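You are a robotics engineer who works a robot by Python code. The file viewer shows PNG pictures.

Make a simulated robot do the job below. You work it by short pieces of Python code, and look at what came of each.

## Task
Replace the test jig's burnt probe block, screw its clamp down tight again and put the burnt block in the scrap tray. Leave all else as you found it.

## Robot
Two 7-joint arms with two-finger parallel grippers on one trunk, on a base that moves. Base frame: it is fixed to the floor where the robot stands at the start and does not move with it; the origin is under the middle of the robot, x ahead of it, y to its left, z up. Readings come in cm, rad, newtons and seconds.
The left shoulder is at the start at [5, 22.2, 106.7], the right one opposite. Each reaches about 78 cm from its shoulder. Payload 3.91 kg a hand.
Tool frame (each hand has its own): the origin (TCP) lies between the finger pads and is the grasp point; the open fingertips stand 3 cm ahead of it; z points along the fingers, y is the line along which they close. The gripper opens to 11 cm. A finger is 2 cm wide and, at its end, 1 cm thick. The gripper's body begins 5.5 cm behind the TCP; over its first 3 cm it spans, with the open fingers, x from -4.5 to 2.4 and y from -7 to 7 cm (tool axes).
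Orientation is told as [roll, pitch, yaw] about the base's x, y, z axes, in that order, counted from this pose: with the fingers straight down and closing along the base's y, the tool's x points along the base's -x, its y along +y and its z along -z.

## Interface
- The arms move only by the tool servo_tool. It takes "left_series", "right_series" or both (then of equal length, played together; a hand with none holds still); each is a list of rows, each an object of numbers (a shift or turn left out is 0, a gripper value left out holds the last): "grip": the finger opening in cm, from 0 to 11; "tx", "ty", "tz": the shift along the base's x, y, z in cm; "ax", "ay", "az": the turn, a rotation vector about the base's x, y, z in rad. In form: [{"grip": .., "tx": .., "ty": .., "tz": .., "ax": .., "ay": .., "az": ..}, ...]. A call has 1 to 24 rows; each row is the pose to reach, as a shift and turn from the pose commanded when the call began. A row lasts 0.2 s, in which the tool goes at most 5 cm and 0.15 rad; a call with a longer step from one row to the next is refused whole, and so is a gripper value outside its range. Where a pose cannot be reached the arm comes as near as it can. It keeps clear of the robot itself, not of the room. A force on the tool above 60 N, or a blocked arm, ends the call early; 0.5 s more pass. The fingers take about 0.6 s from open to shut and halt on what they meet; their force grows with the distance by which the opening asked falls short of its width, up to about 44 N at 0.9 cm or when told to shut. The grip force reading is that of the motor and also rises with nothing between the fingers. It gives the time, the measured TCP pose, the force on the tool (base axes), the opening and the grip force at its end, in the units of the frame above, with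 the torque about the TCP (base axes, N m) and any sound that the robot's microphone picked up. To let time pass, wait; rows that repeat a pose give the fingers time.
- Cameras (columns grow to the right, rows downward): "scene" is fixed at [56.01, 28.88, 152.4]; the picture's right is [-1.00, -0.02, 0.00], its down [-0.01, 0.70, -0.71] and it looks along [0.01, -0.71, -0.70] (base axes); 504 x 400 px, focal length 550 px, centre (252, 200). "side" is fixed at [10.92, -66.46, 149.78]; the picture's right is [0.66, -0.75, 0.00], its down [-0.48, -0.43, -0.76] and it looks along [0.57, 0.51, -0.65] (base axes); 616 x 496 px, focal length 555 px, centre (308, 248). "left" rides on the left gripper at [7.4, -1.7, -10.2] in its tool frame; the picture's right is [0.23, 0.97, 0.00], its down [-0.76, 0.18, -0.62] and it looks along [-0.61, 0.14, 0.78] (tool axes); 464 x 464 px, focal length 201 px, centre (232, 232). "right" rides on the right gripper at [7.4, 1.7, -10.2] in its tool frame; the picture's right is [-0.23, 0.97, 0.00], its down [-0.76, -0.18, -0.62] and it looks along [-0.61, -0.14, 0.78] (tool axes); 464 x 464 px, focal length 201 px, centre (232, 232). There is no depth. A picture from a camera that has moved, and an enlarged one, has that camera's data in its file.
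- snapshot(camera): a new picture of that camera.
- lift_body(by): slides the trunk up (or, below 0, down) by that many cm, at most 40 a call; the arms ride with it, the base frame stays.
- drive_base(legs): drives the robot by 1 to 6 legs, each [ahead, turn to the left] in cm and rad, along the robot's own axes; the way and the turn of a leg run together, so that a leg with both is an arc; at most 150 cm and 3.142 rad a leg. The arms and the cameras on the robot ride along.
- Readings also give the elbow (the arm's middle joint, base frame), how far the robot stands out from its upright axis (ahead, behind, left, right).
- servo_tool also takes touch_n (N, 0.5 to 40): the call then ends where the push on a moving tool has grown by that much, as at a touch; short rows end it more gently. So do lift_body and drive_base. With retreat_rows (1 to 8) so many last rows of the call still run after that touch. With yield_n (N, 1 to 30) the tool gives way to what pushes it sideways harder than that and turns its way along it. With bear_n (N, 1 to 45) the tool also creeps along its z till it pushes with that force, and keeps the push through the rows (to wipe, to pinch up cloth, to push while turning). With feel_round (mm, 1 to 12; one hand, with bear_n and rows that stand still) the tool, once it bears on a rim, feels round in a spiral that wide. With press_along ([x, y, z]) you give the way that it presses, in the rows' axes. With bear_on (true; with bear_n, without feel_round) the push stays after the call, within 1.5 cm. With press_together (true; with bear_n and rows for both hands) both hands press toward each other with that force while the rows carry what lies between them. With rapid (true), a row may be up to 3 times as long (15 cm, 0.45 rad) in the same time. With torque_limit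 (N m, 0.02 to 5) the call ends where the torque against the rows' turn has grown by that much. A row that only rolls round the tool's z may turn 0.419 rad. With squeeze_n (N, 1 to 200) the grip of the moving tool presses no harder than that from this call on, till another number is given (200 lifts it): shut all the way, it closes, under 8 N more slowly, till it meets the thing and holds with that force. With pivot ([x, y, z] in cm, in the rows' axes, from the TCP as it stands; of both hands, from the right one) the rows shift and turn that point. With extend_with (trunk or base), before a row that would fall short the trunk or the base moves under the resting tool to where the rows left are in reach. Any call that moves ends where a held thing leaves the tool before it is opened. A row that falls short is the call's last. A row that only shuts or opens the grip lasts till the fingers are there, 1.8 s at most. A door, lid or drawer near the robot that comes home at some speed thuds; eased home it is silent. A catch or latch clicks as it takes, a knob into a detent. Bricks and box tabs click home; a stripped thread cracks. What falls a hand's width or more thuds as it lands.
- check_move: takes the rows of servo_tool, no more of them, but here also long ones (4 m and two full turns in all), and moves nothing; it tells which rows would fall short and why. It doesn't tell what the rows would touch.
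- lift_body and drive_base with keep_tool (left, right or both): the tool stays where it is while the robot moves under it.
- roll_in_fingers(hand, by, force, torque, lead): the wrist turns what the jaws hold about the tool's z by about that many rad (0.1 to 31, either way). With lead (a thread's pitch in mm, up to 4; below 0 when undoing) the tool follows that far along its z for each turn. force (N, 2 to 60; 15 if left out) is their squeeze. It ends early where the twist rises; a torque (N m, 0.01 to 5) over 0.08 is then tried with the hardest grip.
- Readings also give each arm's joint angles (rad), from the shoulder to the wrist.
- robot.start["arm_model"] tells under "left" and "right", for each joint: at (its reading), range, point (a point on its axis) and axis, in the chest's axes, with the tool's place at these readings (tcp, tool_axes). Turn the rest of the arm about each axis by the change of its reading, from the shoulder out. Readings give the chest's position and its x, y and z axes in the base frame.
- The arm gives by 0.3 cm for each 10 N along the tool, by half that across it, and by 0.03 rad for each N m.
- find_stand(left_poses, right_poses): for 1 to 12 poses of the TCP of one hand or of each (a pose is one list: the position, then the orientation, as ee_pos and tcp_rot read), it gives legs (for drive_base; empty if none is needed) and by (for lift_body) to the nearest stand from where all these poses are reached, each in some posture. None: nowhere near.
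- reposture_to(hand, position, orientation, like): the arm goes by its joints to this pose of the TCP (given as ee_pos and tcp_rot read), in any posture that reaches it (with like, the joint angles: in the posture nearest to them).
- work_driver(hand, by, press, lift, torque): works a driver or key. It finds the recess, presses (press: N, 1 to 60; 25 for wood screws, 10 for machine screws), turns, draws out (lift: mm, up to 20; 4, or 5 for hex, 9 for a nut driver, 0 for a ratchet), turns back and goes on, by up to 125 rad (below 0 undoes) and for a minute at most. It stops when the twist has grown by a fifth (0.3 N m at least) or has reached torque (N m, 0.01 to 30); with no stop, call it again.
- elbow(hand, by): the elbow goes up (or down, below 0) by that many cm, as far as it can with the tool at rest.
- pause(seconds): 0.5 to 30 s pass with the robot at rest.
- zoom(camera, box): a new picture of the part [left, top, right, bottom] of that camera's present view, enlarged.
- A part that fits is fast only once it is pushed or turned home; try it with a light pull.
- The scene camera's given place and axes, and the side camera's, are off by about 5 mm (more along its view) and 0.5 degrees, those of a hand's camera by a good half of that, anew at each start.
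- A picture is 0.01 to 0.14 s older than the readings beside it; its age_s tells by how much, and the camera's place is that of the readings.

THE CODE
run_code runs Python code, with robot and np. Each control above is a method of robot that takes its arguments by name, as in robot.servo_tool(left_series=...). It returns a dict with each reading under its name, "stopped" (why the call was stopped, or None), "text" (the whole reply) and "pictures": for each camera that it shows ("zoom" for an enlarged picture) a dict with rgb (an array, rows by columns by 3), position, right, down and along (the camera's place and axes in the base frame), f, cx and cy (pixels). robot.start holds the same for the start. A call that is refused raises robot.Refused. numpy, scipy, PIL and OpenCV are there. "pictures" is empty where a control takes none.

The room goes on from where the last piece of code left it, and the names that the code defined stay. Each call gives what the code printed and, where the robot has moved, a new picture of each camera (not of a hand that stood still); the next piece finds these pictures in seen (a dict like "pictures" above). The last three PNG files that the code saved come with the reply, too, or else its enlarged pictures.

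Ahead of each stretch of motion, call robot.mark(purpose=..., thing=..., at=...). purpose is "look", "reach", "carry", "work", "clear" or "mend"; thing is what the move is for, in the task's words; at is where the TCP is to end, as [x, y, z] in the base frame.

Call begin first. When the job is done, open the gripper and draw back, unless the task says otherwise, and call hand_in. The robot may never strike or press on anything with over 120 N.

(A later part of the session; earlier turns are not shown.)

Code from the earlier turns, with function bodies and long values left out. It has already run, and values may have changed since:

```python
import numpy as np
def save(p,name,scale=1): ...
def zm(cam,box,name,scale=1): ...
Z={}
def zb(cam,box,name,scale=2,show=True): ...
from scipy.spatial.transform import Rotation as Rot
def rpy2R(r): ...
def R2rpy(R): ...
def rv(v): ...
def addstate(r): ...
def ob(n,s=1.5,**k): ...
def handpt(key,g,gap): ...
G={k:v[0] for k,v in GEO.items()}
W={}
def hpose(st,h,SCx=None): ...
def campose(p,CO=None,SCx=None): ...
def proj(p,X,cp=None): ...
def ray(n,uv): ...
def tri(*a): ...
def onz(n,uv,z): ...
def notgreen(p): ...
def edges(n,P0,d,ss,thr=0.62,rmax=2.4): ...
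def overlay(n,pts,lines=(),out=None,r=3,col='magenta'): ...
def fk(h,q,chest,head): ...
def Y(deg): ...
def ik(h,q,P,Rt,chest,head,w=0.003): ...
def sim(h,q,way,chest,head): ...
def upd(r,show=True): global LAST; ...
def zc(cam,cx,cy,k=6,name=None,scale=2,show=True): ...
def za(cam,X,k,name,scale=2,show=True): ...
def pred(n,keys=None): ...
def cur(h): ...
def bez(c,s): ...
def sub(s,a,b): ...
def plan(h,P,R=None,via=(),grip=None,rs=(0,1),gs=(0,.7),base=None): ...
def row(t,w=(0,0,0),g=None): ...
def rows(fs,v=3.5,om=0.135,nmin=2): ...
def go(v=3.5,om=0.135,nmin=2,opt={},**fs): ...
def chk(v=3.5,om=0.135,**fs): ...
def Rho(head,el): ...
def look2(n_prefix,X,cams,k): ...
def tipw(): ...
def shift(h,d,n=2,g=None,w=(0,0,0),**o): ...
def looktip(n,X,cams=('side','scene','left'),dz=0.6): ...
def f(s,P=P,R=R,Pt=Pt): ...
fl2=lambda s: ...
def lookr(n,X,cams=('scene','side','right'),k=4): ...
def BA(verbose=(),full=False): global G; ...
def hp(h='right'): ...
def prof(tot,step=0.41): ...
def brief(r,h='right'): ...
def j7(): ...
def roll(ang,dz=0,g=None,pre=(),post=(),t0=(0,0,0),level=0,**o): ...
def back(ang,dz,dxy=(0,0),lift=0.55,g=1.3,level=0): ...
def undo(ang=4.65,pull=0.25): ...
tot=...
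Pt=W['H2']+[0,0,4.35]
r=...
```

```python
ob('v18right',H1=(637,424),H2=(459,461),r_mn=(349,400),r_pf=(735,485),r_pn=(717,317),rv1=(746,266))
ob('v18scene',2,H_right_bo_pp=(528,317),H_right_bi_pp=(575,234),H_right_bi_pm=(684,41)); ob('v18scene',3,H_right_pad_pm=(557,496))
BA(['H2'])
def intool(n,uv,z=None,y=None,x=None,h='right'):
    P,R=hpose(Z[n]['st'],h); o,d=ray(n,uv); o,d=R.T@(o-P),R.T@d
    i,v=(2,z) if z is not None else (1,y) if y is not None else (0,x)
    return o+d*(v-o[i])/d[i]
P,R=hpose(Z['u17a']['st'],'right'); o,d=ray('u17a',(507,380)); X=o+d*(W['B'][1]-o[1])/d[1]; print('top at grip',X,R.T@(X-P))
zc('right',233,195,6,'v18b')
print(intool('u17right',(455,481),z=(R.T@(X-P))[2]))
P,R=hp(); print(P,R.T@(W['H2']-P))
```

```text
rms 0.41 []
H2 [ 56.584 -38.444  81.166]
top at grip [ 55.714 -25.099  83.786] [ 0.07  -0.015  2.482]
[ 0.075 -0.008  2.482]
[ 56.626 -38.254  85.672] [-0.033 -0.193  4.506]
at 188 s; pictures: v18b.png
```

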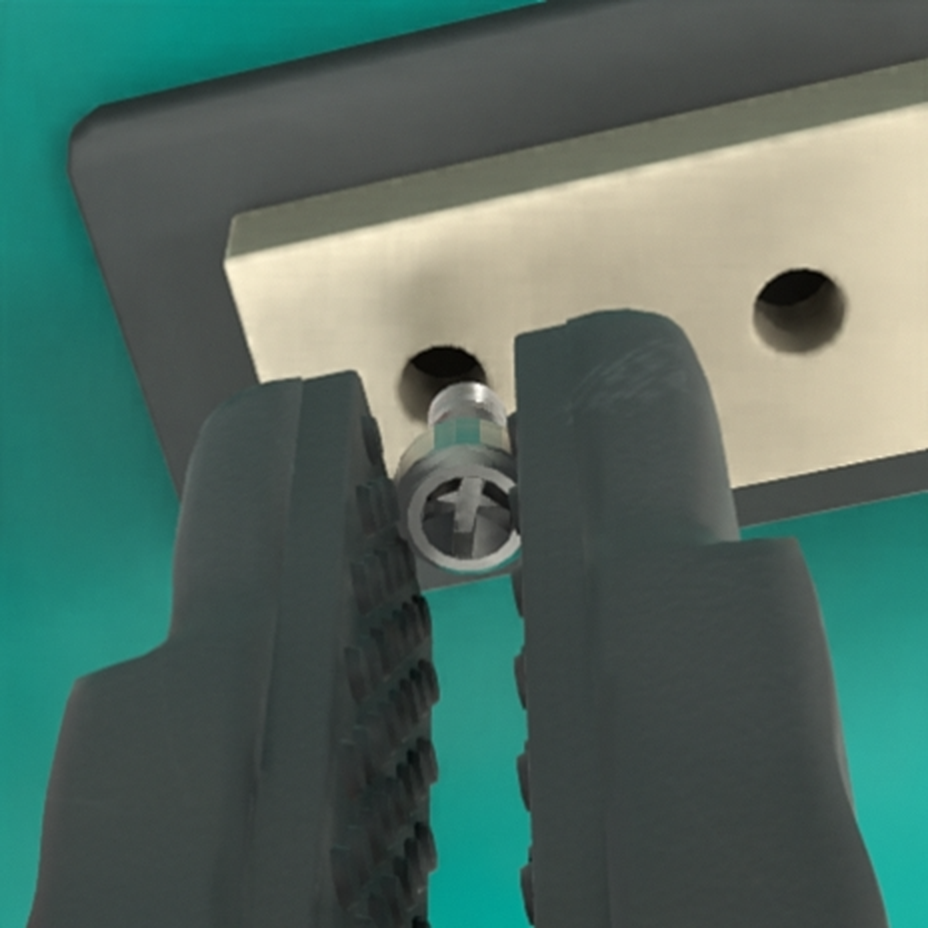

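```python
stip=intool('v18b',(467,415),x=0.075); print('screw tip in tool',stip)
d=W['H2']+[0,0,0.2]-(P+R@stip); print(d)
r=upd(robot.servo_tool(right_series=[row(d*.6,g=0),row(d,g=0)],squeeze_n=200),False); brief(r)
zc('right',233,195,6,'v19b'); pred('v19b')
```

```text
screw tip in tool [ 0.075 -0.007  3.804]
[ 0.035 -0.212 -0.502]
188.5 stop None [56.66, -38.33, 85.06] [0.0, 0.001, -0.358] F [-0.1, -0.1, 0.2] None T [-0.03, 0.04, 0.02] gap 0.8 19.8 j7 -2.241 {}
v19b {'H1': (817, 342), 'H2': (450, 419), 'r_mf': (320, 606), 'r_mn': (220, 291), 'rv2': (268, 607)}
at 189 s; pictures: scene, right, side, v19b.png
```

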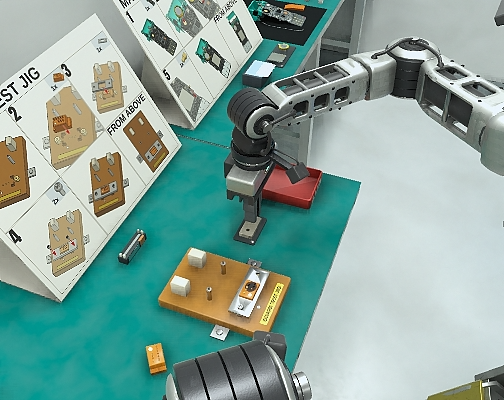

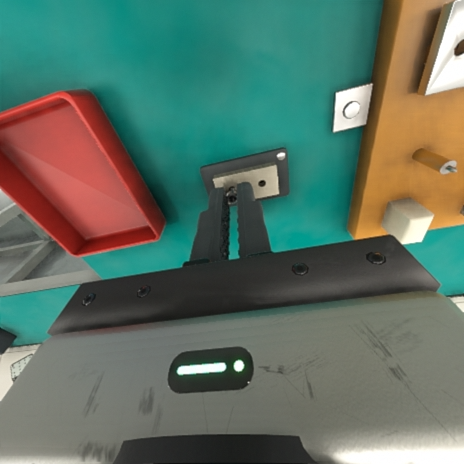

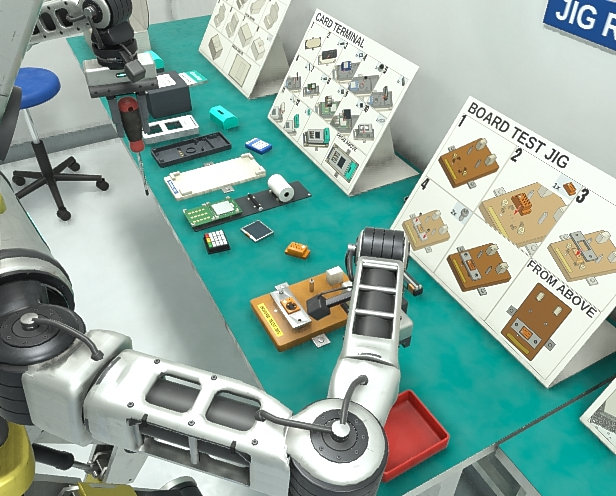

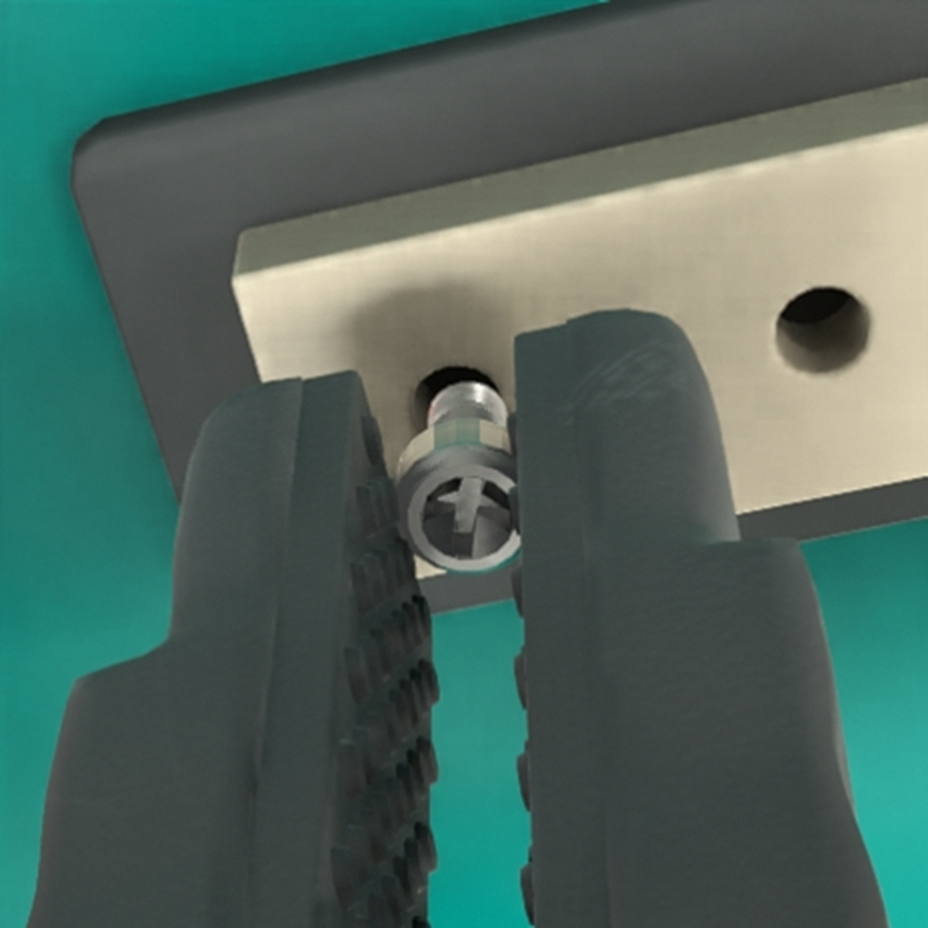

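```python
r=upd(robot.servo_tool(right_series=[row([-.005,-.045,-z]) for z in(.1,.3,.5,.7,.88)],touch_n=3),False); brief(r)
zc('right',233,195,6,'v20b'); pred('v20b')
```

```text
189.8 stop None [56.5, -38.58, 84.18] [0.0, 0.001, -0.358] F [-0.1, 0.0, 2.3] None T [0.01, 0.04, 0.02] gap 0.8 20.0 j7 -2.244 {}
v20b {'H1': (882, 406), 'H2': (497, 484), 'r_mf': (359, 676), 'r_mn': (258, 353), 'rv2': (303, 674)}
at 190 s; pictures: scene, right, side, v20b.png
```

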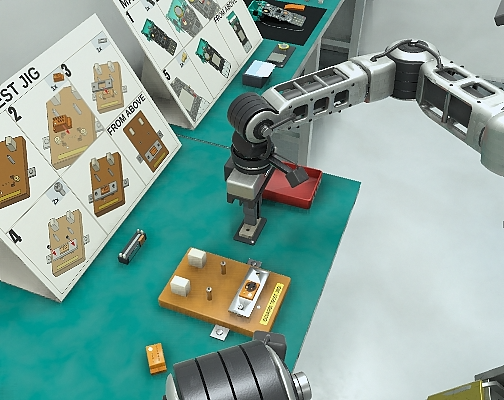

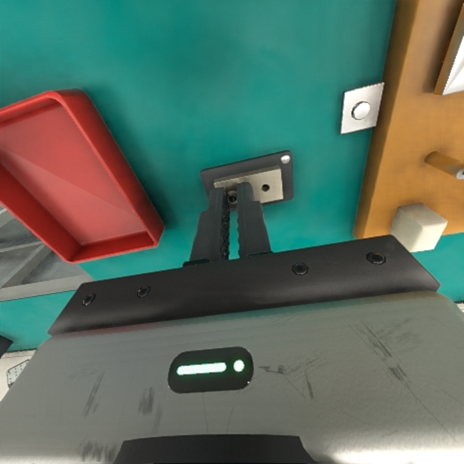

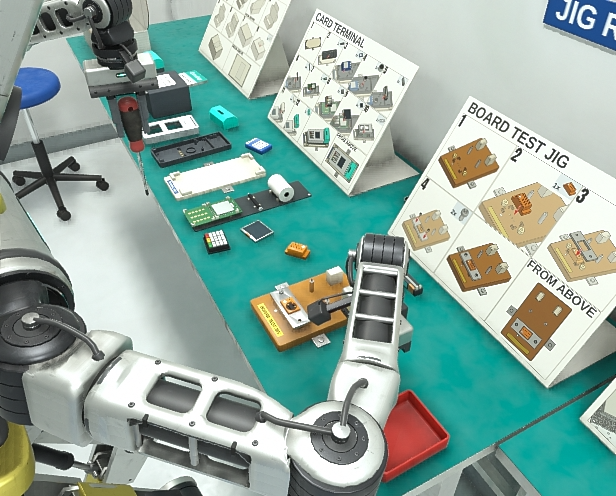

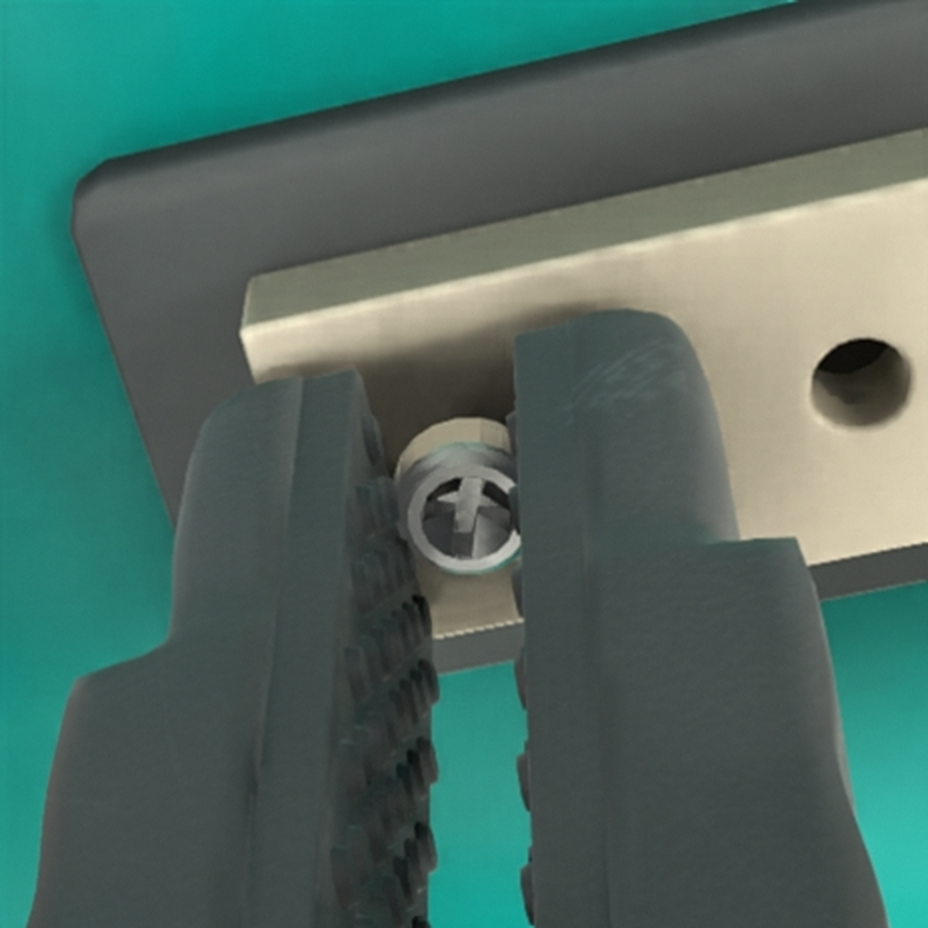

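```python
def travel_roll(Pt,ang,via,g,pre=(),v=2.5,a1=1.7,tail=()):
    # move with part of the roll, finish the roll over the goal
    P,R,_=cur('right'); w=np.cross(R[:,2],[0,0,-1.]); a1=np.sign(ang)*min(abs(ang),a1)
    Wf=lambda a,s:Rot.from_matrix(rv([0,0,a])@rv(w*s)).as_rotvec()
    f=lambda s:(bez([P]+via+[Pt],s)-P,Wf(a1*sub(s,.08,1),s),g)
    rs=list(pre)+rows(dict(right=f),v=v,om=.145)['right_series']
    if abs(ang-a1)>1e-3: rs+=[row(Pt-P,Wf(a1+(ang-a1)*s,1),g) for s in prof(ang-a1)]
    print(len(rs)); r=upd(robot.servo_tool(right_series=rs),False); brief(r); return r
P=cur('right')[0]; Pt=W['A']+[0,0,3.6]
robot.mark(purpose='clear',thing='clamp screw',at=P.tolist())
brief(upd(robot.servo_tool(right_series=[row([0,0,0],g=1.4)]),False))
robot.mark(purpose='reach',thing='second clamp screw',at=Pt.tolist())
travel_roll(Pt,np.radians(-282+20.5),[P+[0,0,5],Pt+[0,-2,3]],1.4,v=3.2,a1=1.3)
za('scene',W['H2'],6,'w21a'); za('scene',W['A']+[0,0,2],6,'w21scene'); zc('right',215,180,2.6,'w21right'); pred('w21right')
```

```text
190.4 stop None [56.64, -38.53, 84.08] [-0.002, 0.001, -0.358] F [-0.4, 0.4, 1.0] [-0.26, -0.01, 1.0] T [-0.01, -0.02, 0.05] gap 1.4 0.3 j7 -2.244 {}
21
195.0 stop None [58.23, -18.6, 87.2] [0.008, -0.001, 1.362] F [0.2, 0.0, -0.3] None T [-0.02, 0.0, -0.03] gap 1.4 0.1 j7 2.834 {}
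w21right {'A': (563, 523), 'cl_pf': (463, 574), 'cl_pn': (673, 560), 'dotj': (693, 332), 'doto': (587, 355), 'lab_pf': (762, 488), 'n_bot': (336, 914), 'n_mn': (190, 888), 'pinm': (26, 83), 'pinp': (175, 524), 'tabp': (471, 630), 'lab_pn': (829, 485)}
at 195 s; pictures: scene, right, side, w21a.png, w21scene.png, w21right.png
```

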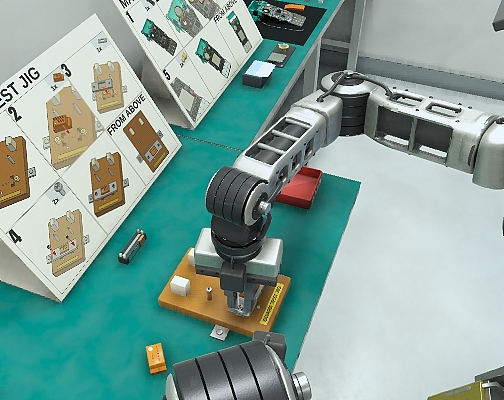

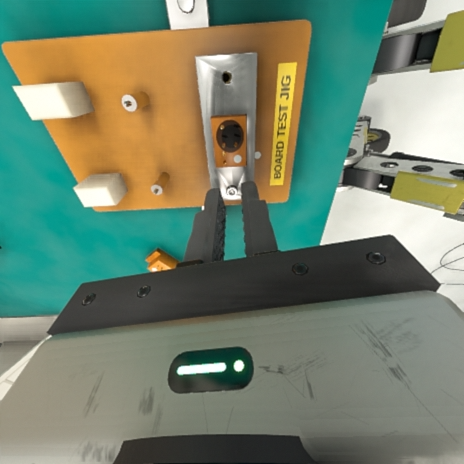

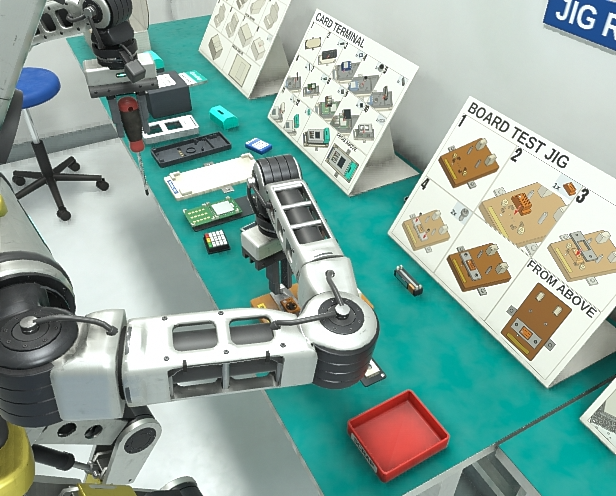

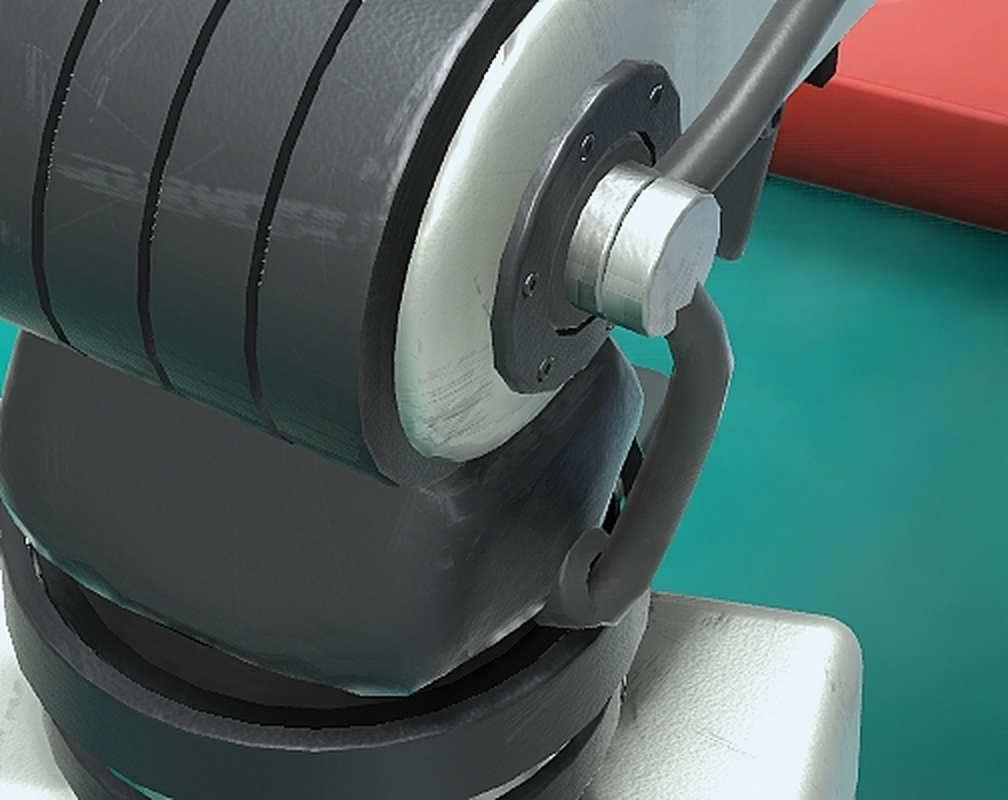

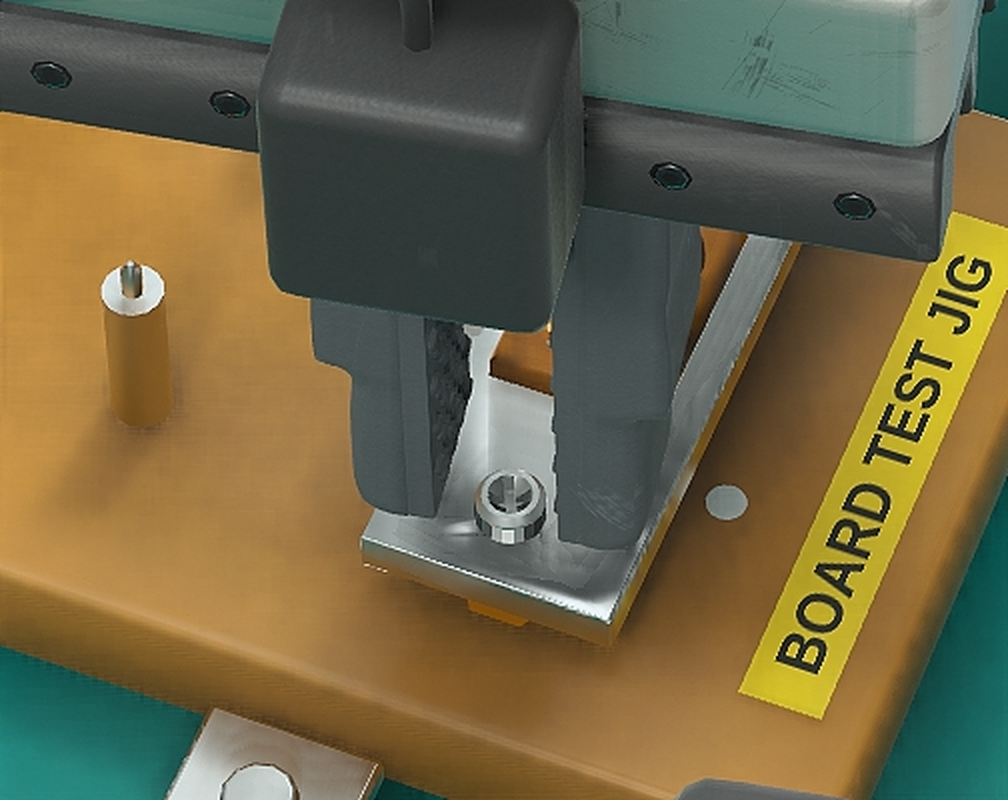

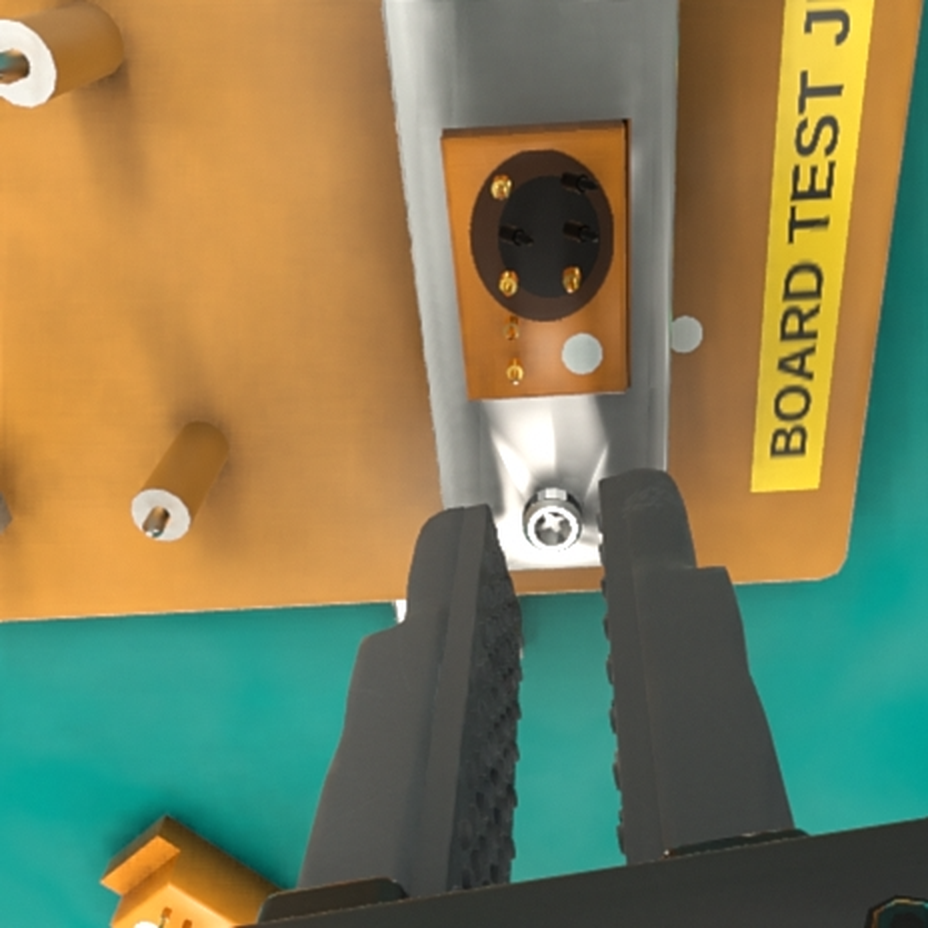

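```python
ob('w21right',pinp=(161,514),dotj=(684,334),lab_pf=(751,492),lab_pn=(819,489),Aup=(552,527))
ob('w21scene',H_right_bo_mm=(51,75),H_right_bi_mm=(230,104),H_right_bi_mp=(671,177),H_right_bo_mp=(854,207),Aup=(510,492),lab_pn=(823,720))
ob('w21scene',3,H_right_pad_mm=(435,515),H_right_pad_mp=(561,540))
BA(['A','Aup'])
P,R=hp(); tipc=P+R@[0,0,G['padz']]; w=np.cross(R[:,2],[0,0,-1.])
d=np.array([W['A'][0],W['A'][1],83.16+G['padz']])-P; print(tipc,d,w); assert np.hypot(*d[:2])<.35 and -1.4<d[2]<-.8
r=upd(robot.servo_tool(right_series=[row([d[0],d[1],-.35],w),row([d[0],d[1],-.8],w),row(d,w),row(d,w,g=0.3)]),False); brief(r)
def back(ang,dz,dxy=(0,0),lift=0.55,g=1.3,level=0,gc=0.3):
    up=np.array([dxy[0],dxy[1],lift]); dn=np.array([dxy[0],dxy[1],dz])
    return roll(ang,0,g,pre=[([0,0,0],g),(up,g),],t0=up,post=[((up+dn)/2,g),(dn,g),(dn,gc)],level=level)
robot.mark(purpose='work',thing='second clamp screw',at=(cur('right')[0]+[0,0,.4]).tolist())
if not r['stopped'] and 0.7<r['right_finger_gap']<0.95 and np.linalg.norm(r['right_wrist_force'])<7:
    r=undo(4.6,0); r=back(-(2.85-j7()),0,lift=0.5)
    if not r['stopped'] and 0.7<r['right_finger_gap']<0.95: r=undo(4.6,0)
zc('right',233,195,6,'w22b')
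```

```text
rms 0.44 [('w21right', 'pinp', array([0.3, 4.6]))]
A [ 58.149 -18.567  83.411]
Aup [ 58.148 -18.58   83.569]
[ 58.081 -18.508  84.259] [ 0.042 -0.054 -1.099] [-0.002 -0.009 -0.   ]
196.3 stop None [58.17, -18.6, 85.96] [-0.002, -0.005, 1.362] F [0.6, -0.5, 0.4] None T [0.02, -0.04, 0.0] gap 0.78 25.5 j7 2.836 {}
199.3 stop None [58.07, -18.5, 85.95] [0.002, 0.0, -0.322] F [1.3, 0.1, 0.3] None T [-0.02, -0.02, -0.01] gap 0.78 25.8 j7 -1.756 {}
203.8 stop None [58.11, -18.52, 85.9] [-0.004, -0.003, 1.354] F [0.0, 2.0, -0.2] None T [0.01, -0.01, -0.02] gap 0.78 33.8 j7 2.843 {}
206.8 stop None [58.12, -18.5, 85.96] [-0.002, -0.004, -0.326] F [-0.2, 2.7, 0.2] None T [0.15, -0.01, -0.01] gap 0.78 33.9 j7 -1.751 {}
at 207 s; pictures: scene, right, side, w22b.png
```

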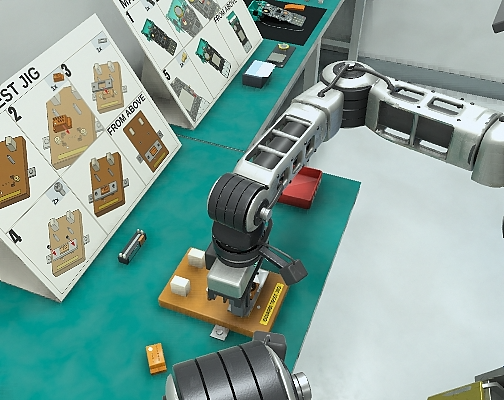

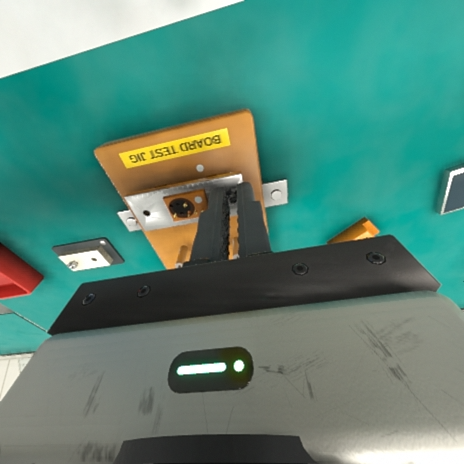

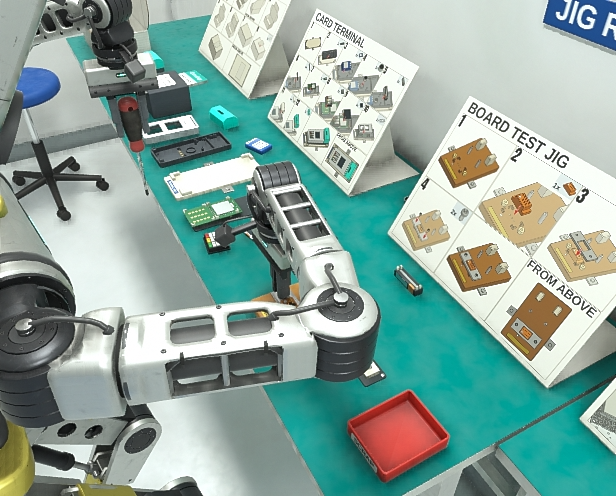

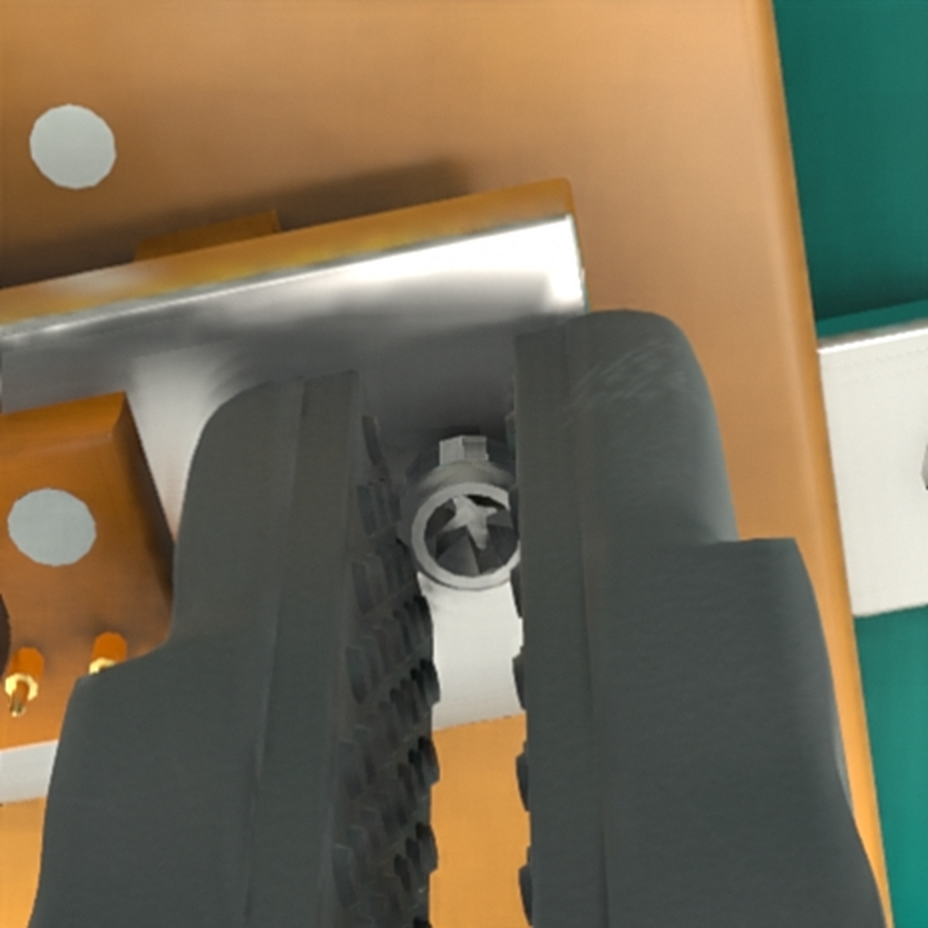

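```python
for i in range(3):
    r=back(-(2.85-j7()),[.12,.03,.03][i],lift=0.58)
    if i==2: za('scene',W['A']+[0,0,2],6,'w23scene')
    if r['stopped'] or not 0.7<r['right_finger_gap']<0.95: break
    r=undo(4.65,0.25 if i==2 else 0)
    if r['stopped'] or np.linalg.norm(r['right_wrist_force'])>9: break
zc('right',233,195,6,'w23b')
```

```text
211.5 stop None [58.11, -18.61, 86.14] [0.0, -0.003, 1.351] F [-0.3, 2.0, -0.2] None T [0.04, 0.0, 0.0] gap 0.77 33.5 j7 2.848 {}
214.5 stop None [58.11, -18.57, 86.19] [-0.006, 0.002, -0.277] F [-1.9, 0.1, -0.4] None T [0.01, 0.04, -0.03] gap 0.77 33.5 j7 -1.803 {}
218.9 stop None [58.19, -18.55, 86.12] [-0.001, -0.004, 1.352] F [-1.3, 2.0, 0.1] None T [0.04, 0.01, -0.02] gap 0.78 34.6 j7 2.852 {}
221.9 stop None [58.21, -18.59, 86.17] [-0.002, -0.007, -0.28] F [0.4, 0.5, 0.2] None T [-0.03, -0.03, 0.0] gap 0.78 33.8 j7 -1.792 {}
226.2 stop None [58.09, -18.58, 86.46] [-0.004, -0.001, 1.358] F [-0.3, -0.1, -0.1] None T [-0.03, 0.02, -0.02] gap 0.77 34.5 j7 2.847 {}
229.5 stop None [58.13, -18.61, 86.68] [0.001, -0.003, -0.276] F [0.1, -0.3, 0.1] [0.92, 0.3, -0.09] T [0.02, 0.0, 0.0] gap 0.77 33.6 j7 -1.801 {}
at 230 s; pictures: scene, right, side, w23scene.png, w23b.png
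```

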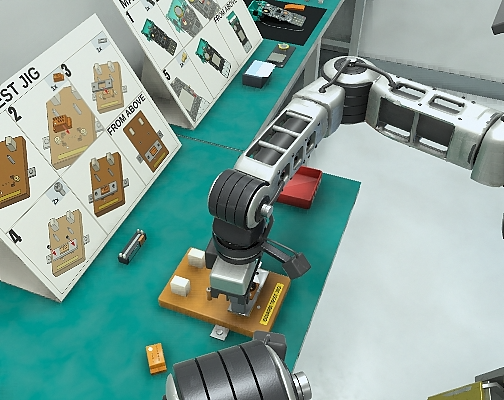

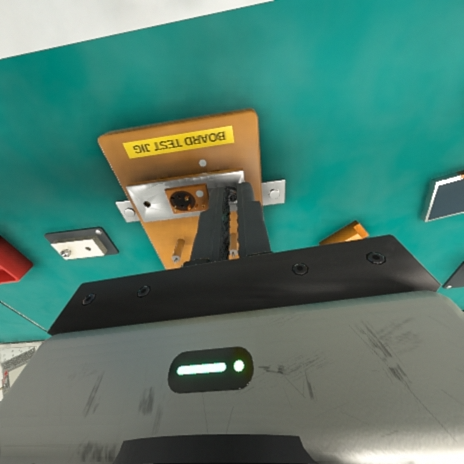

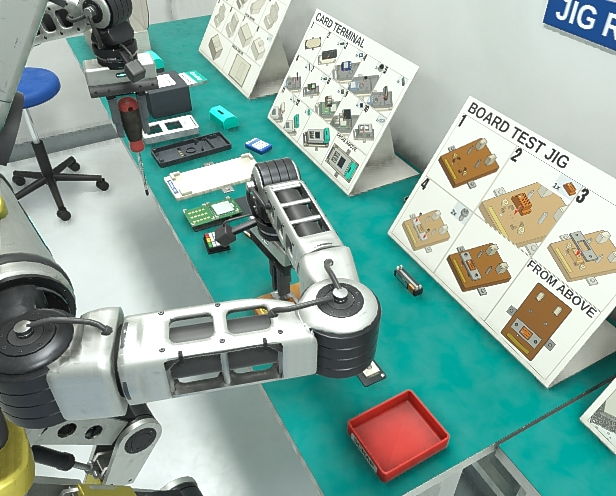

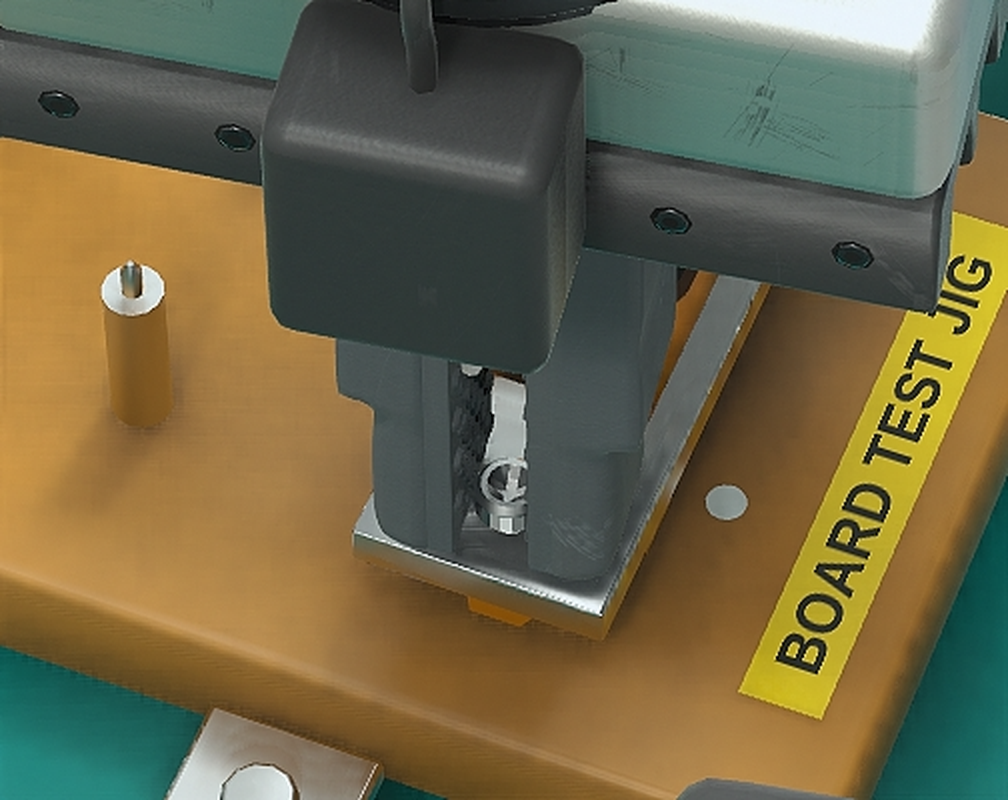

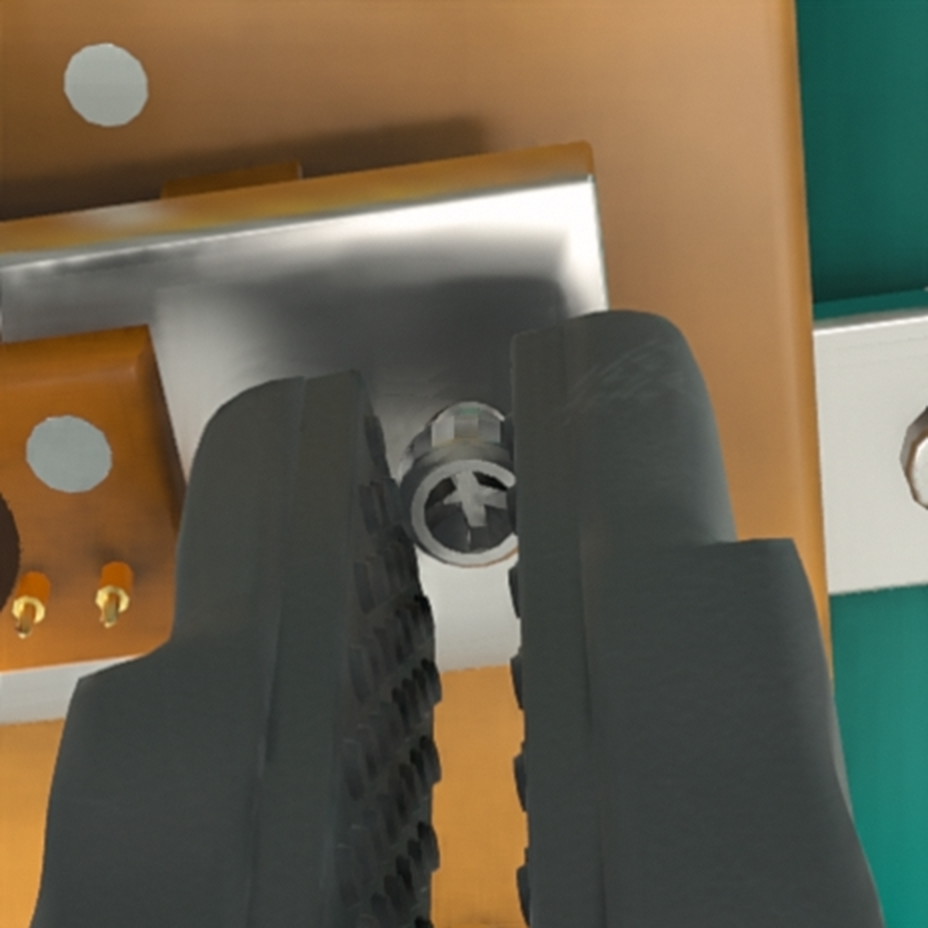

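```python
ob('w23scene',H_right_bo_mm=(58,104),H_right_bi_mm=(235,138),H_right_bi_mp=(670,221),H_right_bo_mp=(852,256))
ob('w23scene',3,H_right_pad_mm=(451,555),H_right_pad_mp=(528,571))
Pt=W['H1']+[0.05,0,4.35]
robot.mark(purpose='carry',thing='second clamp screw to the screw rest',at=Pt.tolist())
r=upd(robot.servo_tool(right_series=[row([0,0,z]) for z in(.25,.6,1.1,1.5)],touch_n=6),False); brief(r)
if not r['stopped'] and r['right_finger_gap']>0.7:
    P=cur('right')[0]
    r=go(v=3,right=plan('right',Pt,Y(-20.5),via=[P+[0,-1,4],Pt+[0,0,5]]))
    zc('right',233,195,6,'x24b'); zc('right',250,185,4,'x24right'); pred('x24right'); za('scene',W['H1']+[0,0,4],5,'x24scene')
```

```text
230.7 stop None [58.18, -18.73, 88.25] [0.001, -0.005, -0.278] F [0.3, 0.1, 0.0] None T [-0.02, -0.01, 0.02] gap 0.77 33.8 j7 -1.803 {}
stopped: None
left [57.05, 15.85, 104.46] [0.004, -0.006, 1.082] F [0.3, 0.3, -0.9] T [-0.01, 0.05, 0.0] gap 3.24 44.3 q [2.105, 1.066, -1.574, 2.028, -1.122, 1.871, -0.833]
right [57.31, -36.06, 85.48] [-0.006, 0.001, -0.352] F [0.2, -0.8, 0.0] T [0.0, 0.05, -0.01] gap 0.77 34.1 q [1.513, 0.953, -1.552, 1.763, -1.611, 1.557, -2.178]
x24right {'H1': (326, 506), 'H2': (98, 552), 'r_mf': (26, 667), 'r_pf': (462, 586), 'r_pn': (420, 371), 'rv1': (464, 302), 'rv2': (2, 666)}
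at 233 s; pictures: scene, right, side, x24b.png, x24right.png, x24scene.png
```

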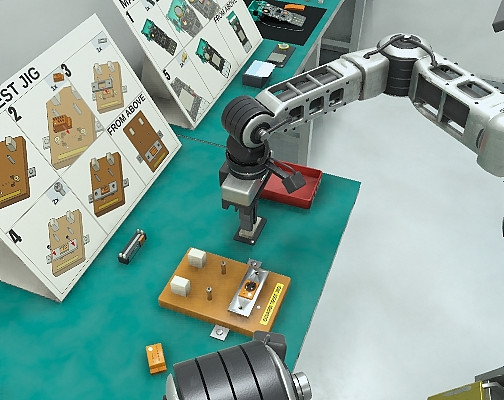

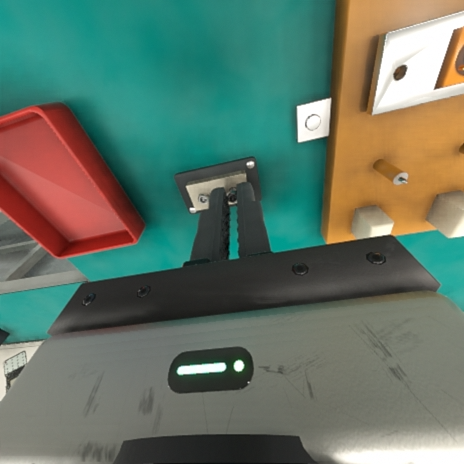

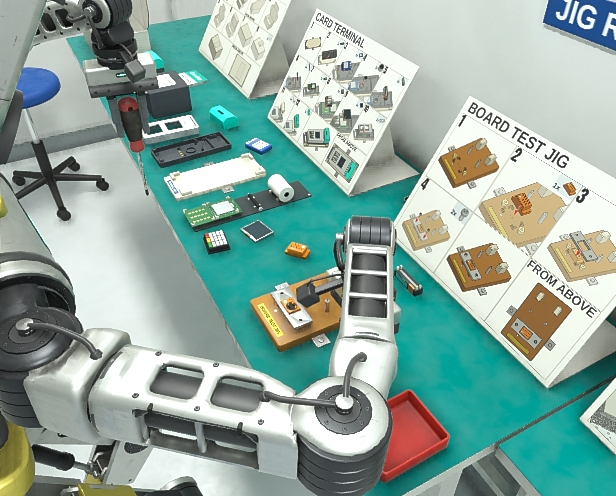

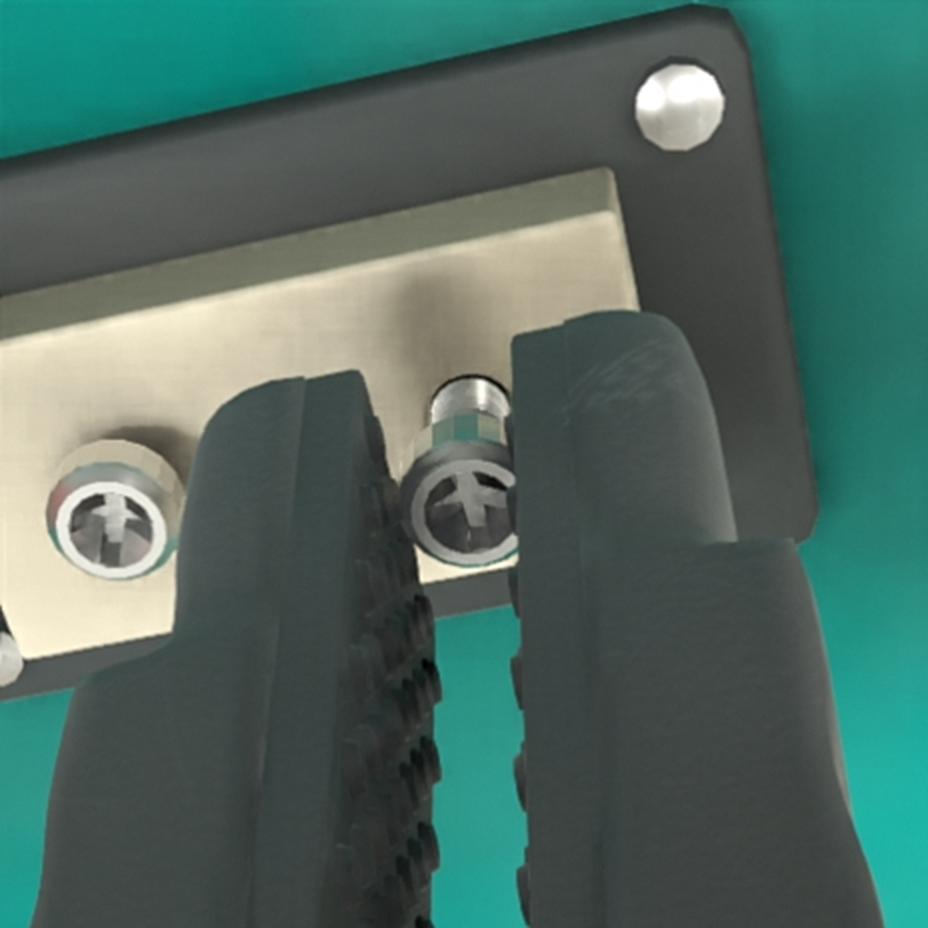

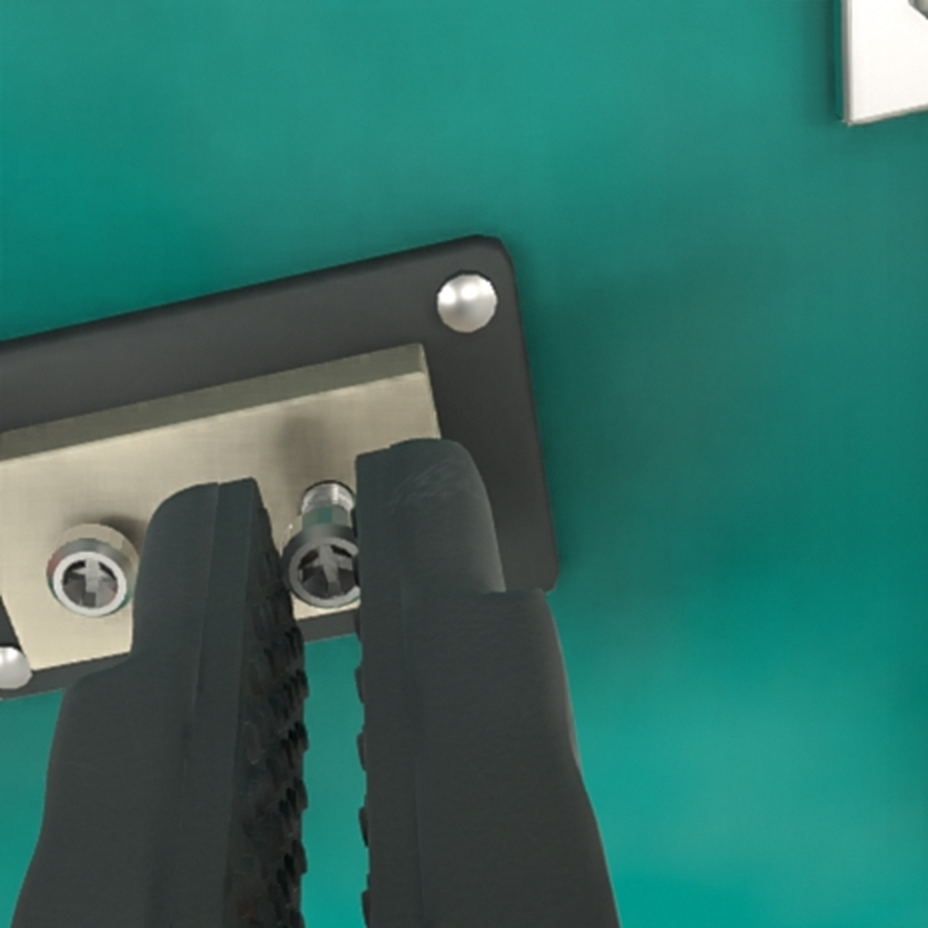

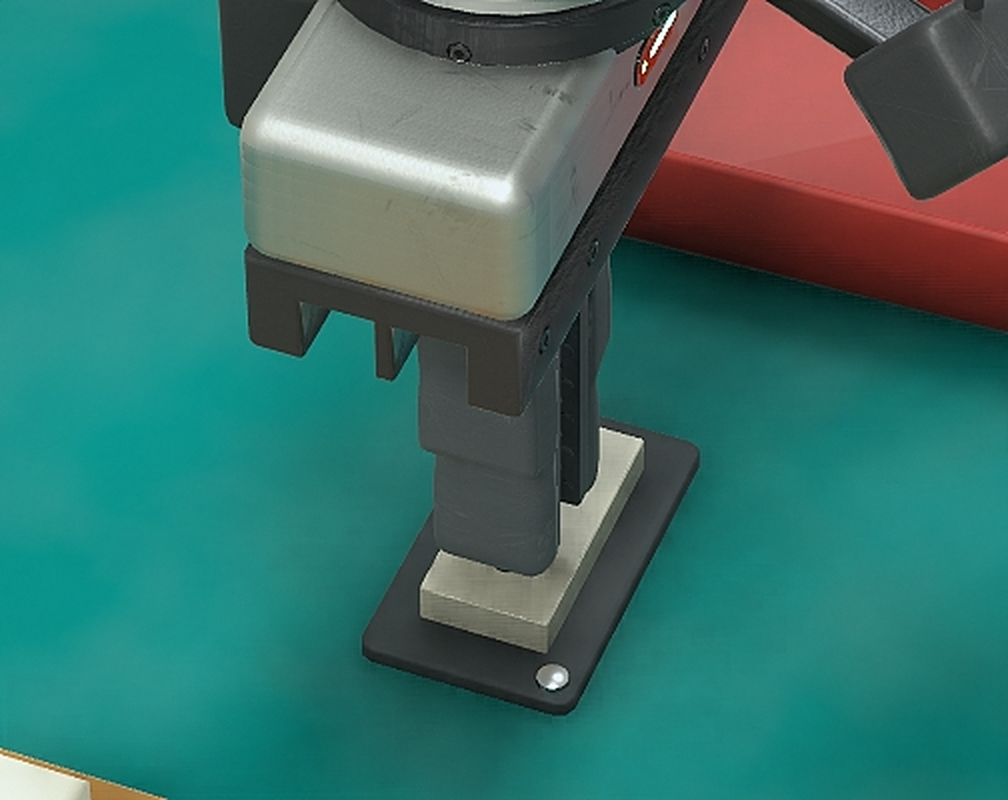

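```python
ob('x24b',3,rv1=(680,105),r_pn=(618,211),r_mf=(21,660),H1=(473,415))
ob('x24scene',2,H_right_bo_pp=(544,342),H_right_bi_pp=(592,252),H_right_bi_pm=(705,47)); ob('x24scene',3,H_right_pad_pm=(580,505))
BA()
P,R=hpose(Z['w23scene']['st'],'right'); o,d=ray('w23scene',(509,481)); X=o+d*(W['A'][1]-o[1])/d[1]; top=R.T@(X-P); print('top at grip',X,top,intool('x24b',(470,511),z=top[2]))
stip=intool('x24b',(470,411),z=top[2]+1.33); P,R=hp(); d=W['H1']-(P+R@stip); print(stip,d)
assert np.hypot(*d[:2])<.4 and -.8<d[2]<-.2
r=upd(robot.servo_tool(right_series=[row([d[0],d[1],(d[2]+.18)*s]) for s in(.5,1)]),False); brief(r)
zc('right',233,195,6,'x25b')
```

```text
rms 0.45 [('w21right', 'pinp', array([0.4, 4.6]))]
top at grip [ 58.157 -18.568  83.832] [ 0.037 -0.013  2.604] [0.045 0.004 2.604]
[0.034 0.004 3.934] [ 0.181 -0.094 -0.331]
233.6 stop None [57.59, -36.12, 85.31] [-0.006, 0.001, -0.352] F [0.2, -0.6, 0.0] None T [0.02, -0.02, -0.01] gap 0.77 33.6 j7 -2.183 {}
at 234 s; pictures: scene, side, x25b.png
```

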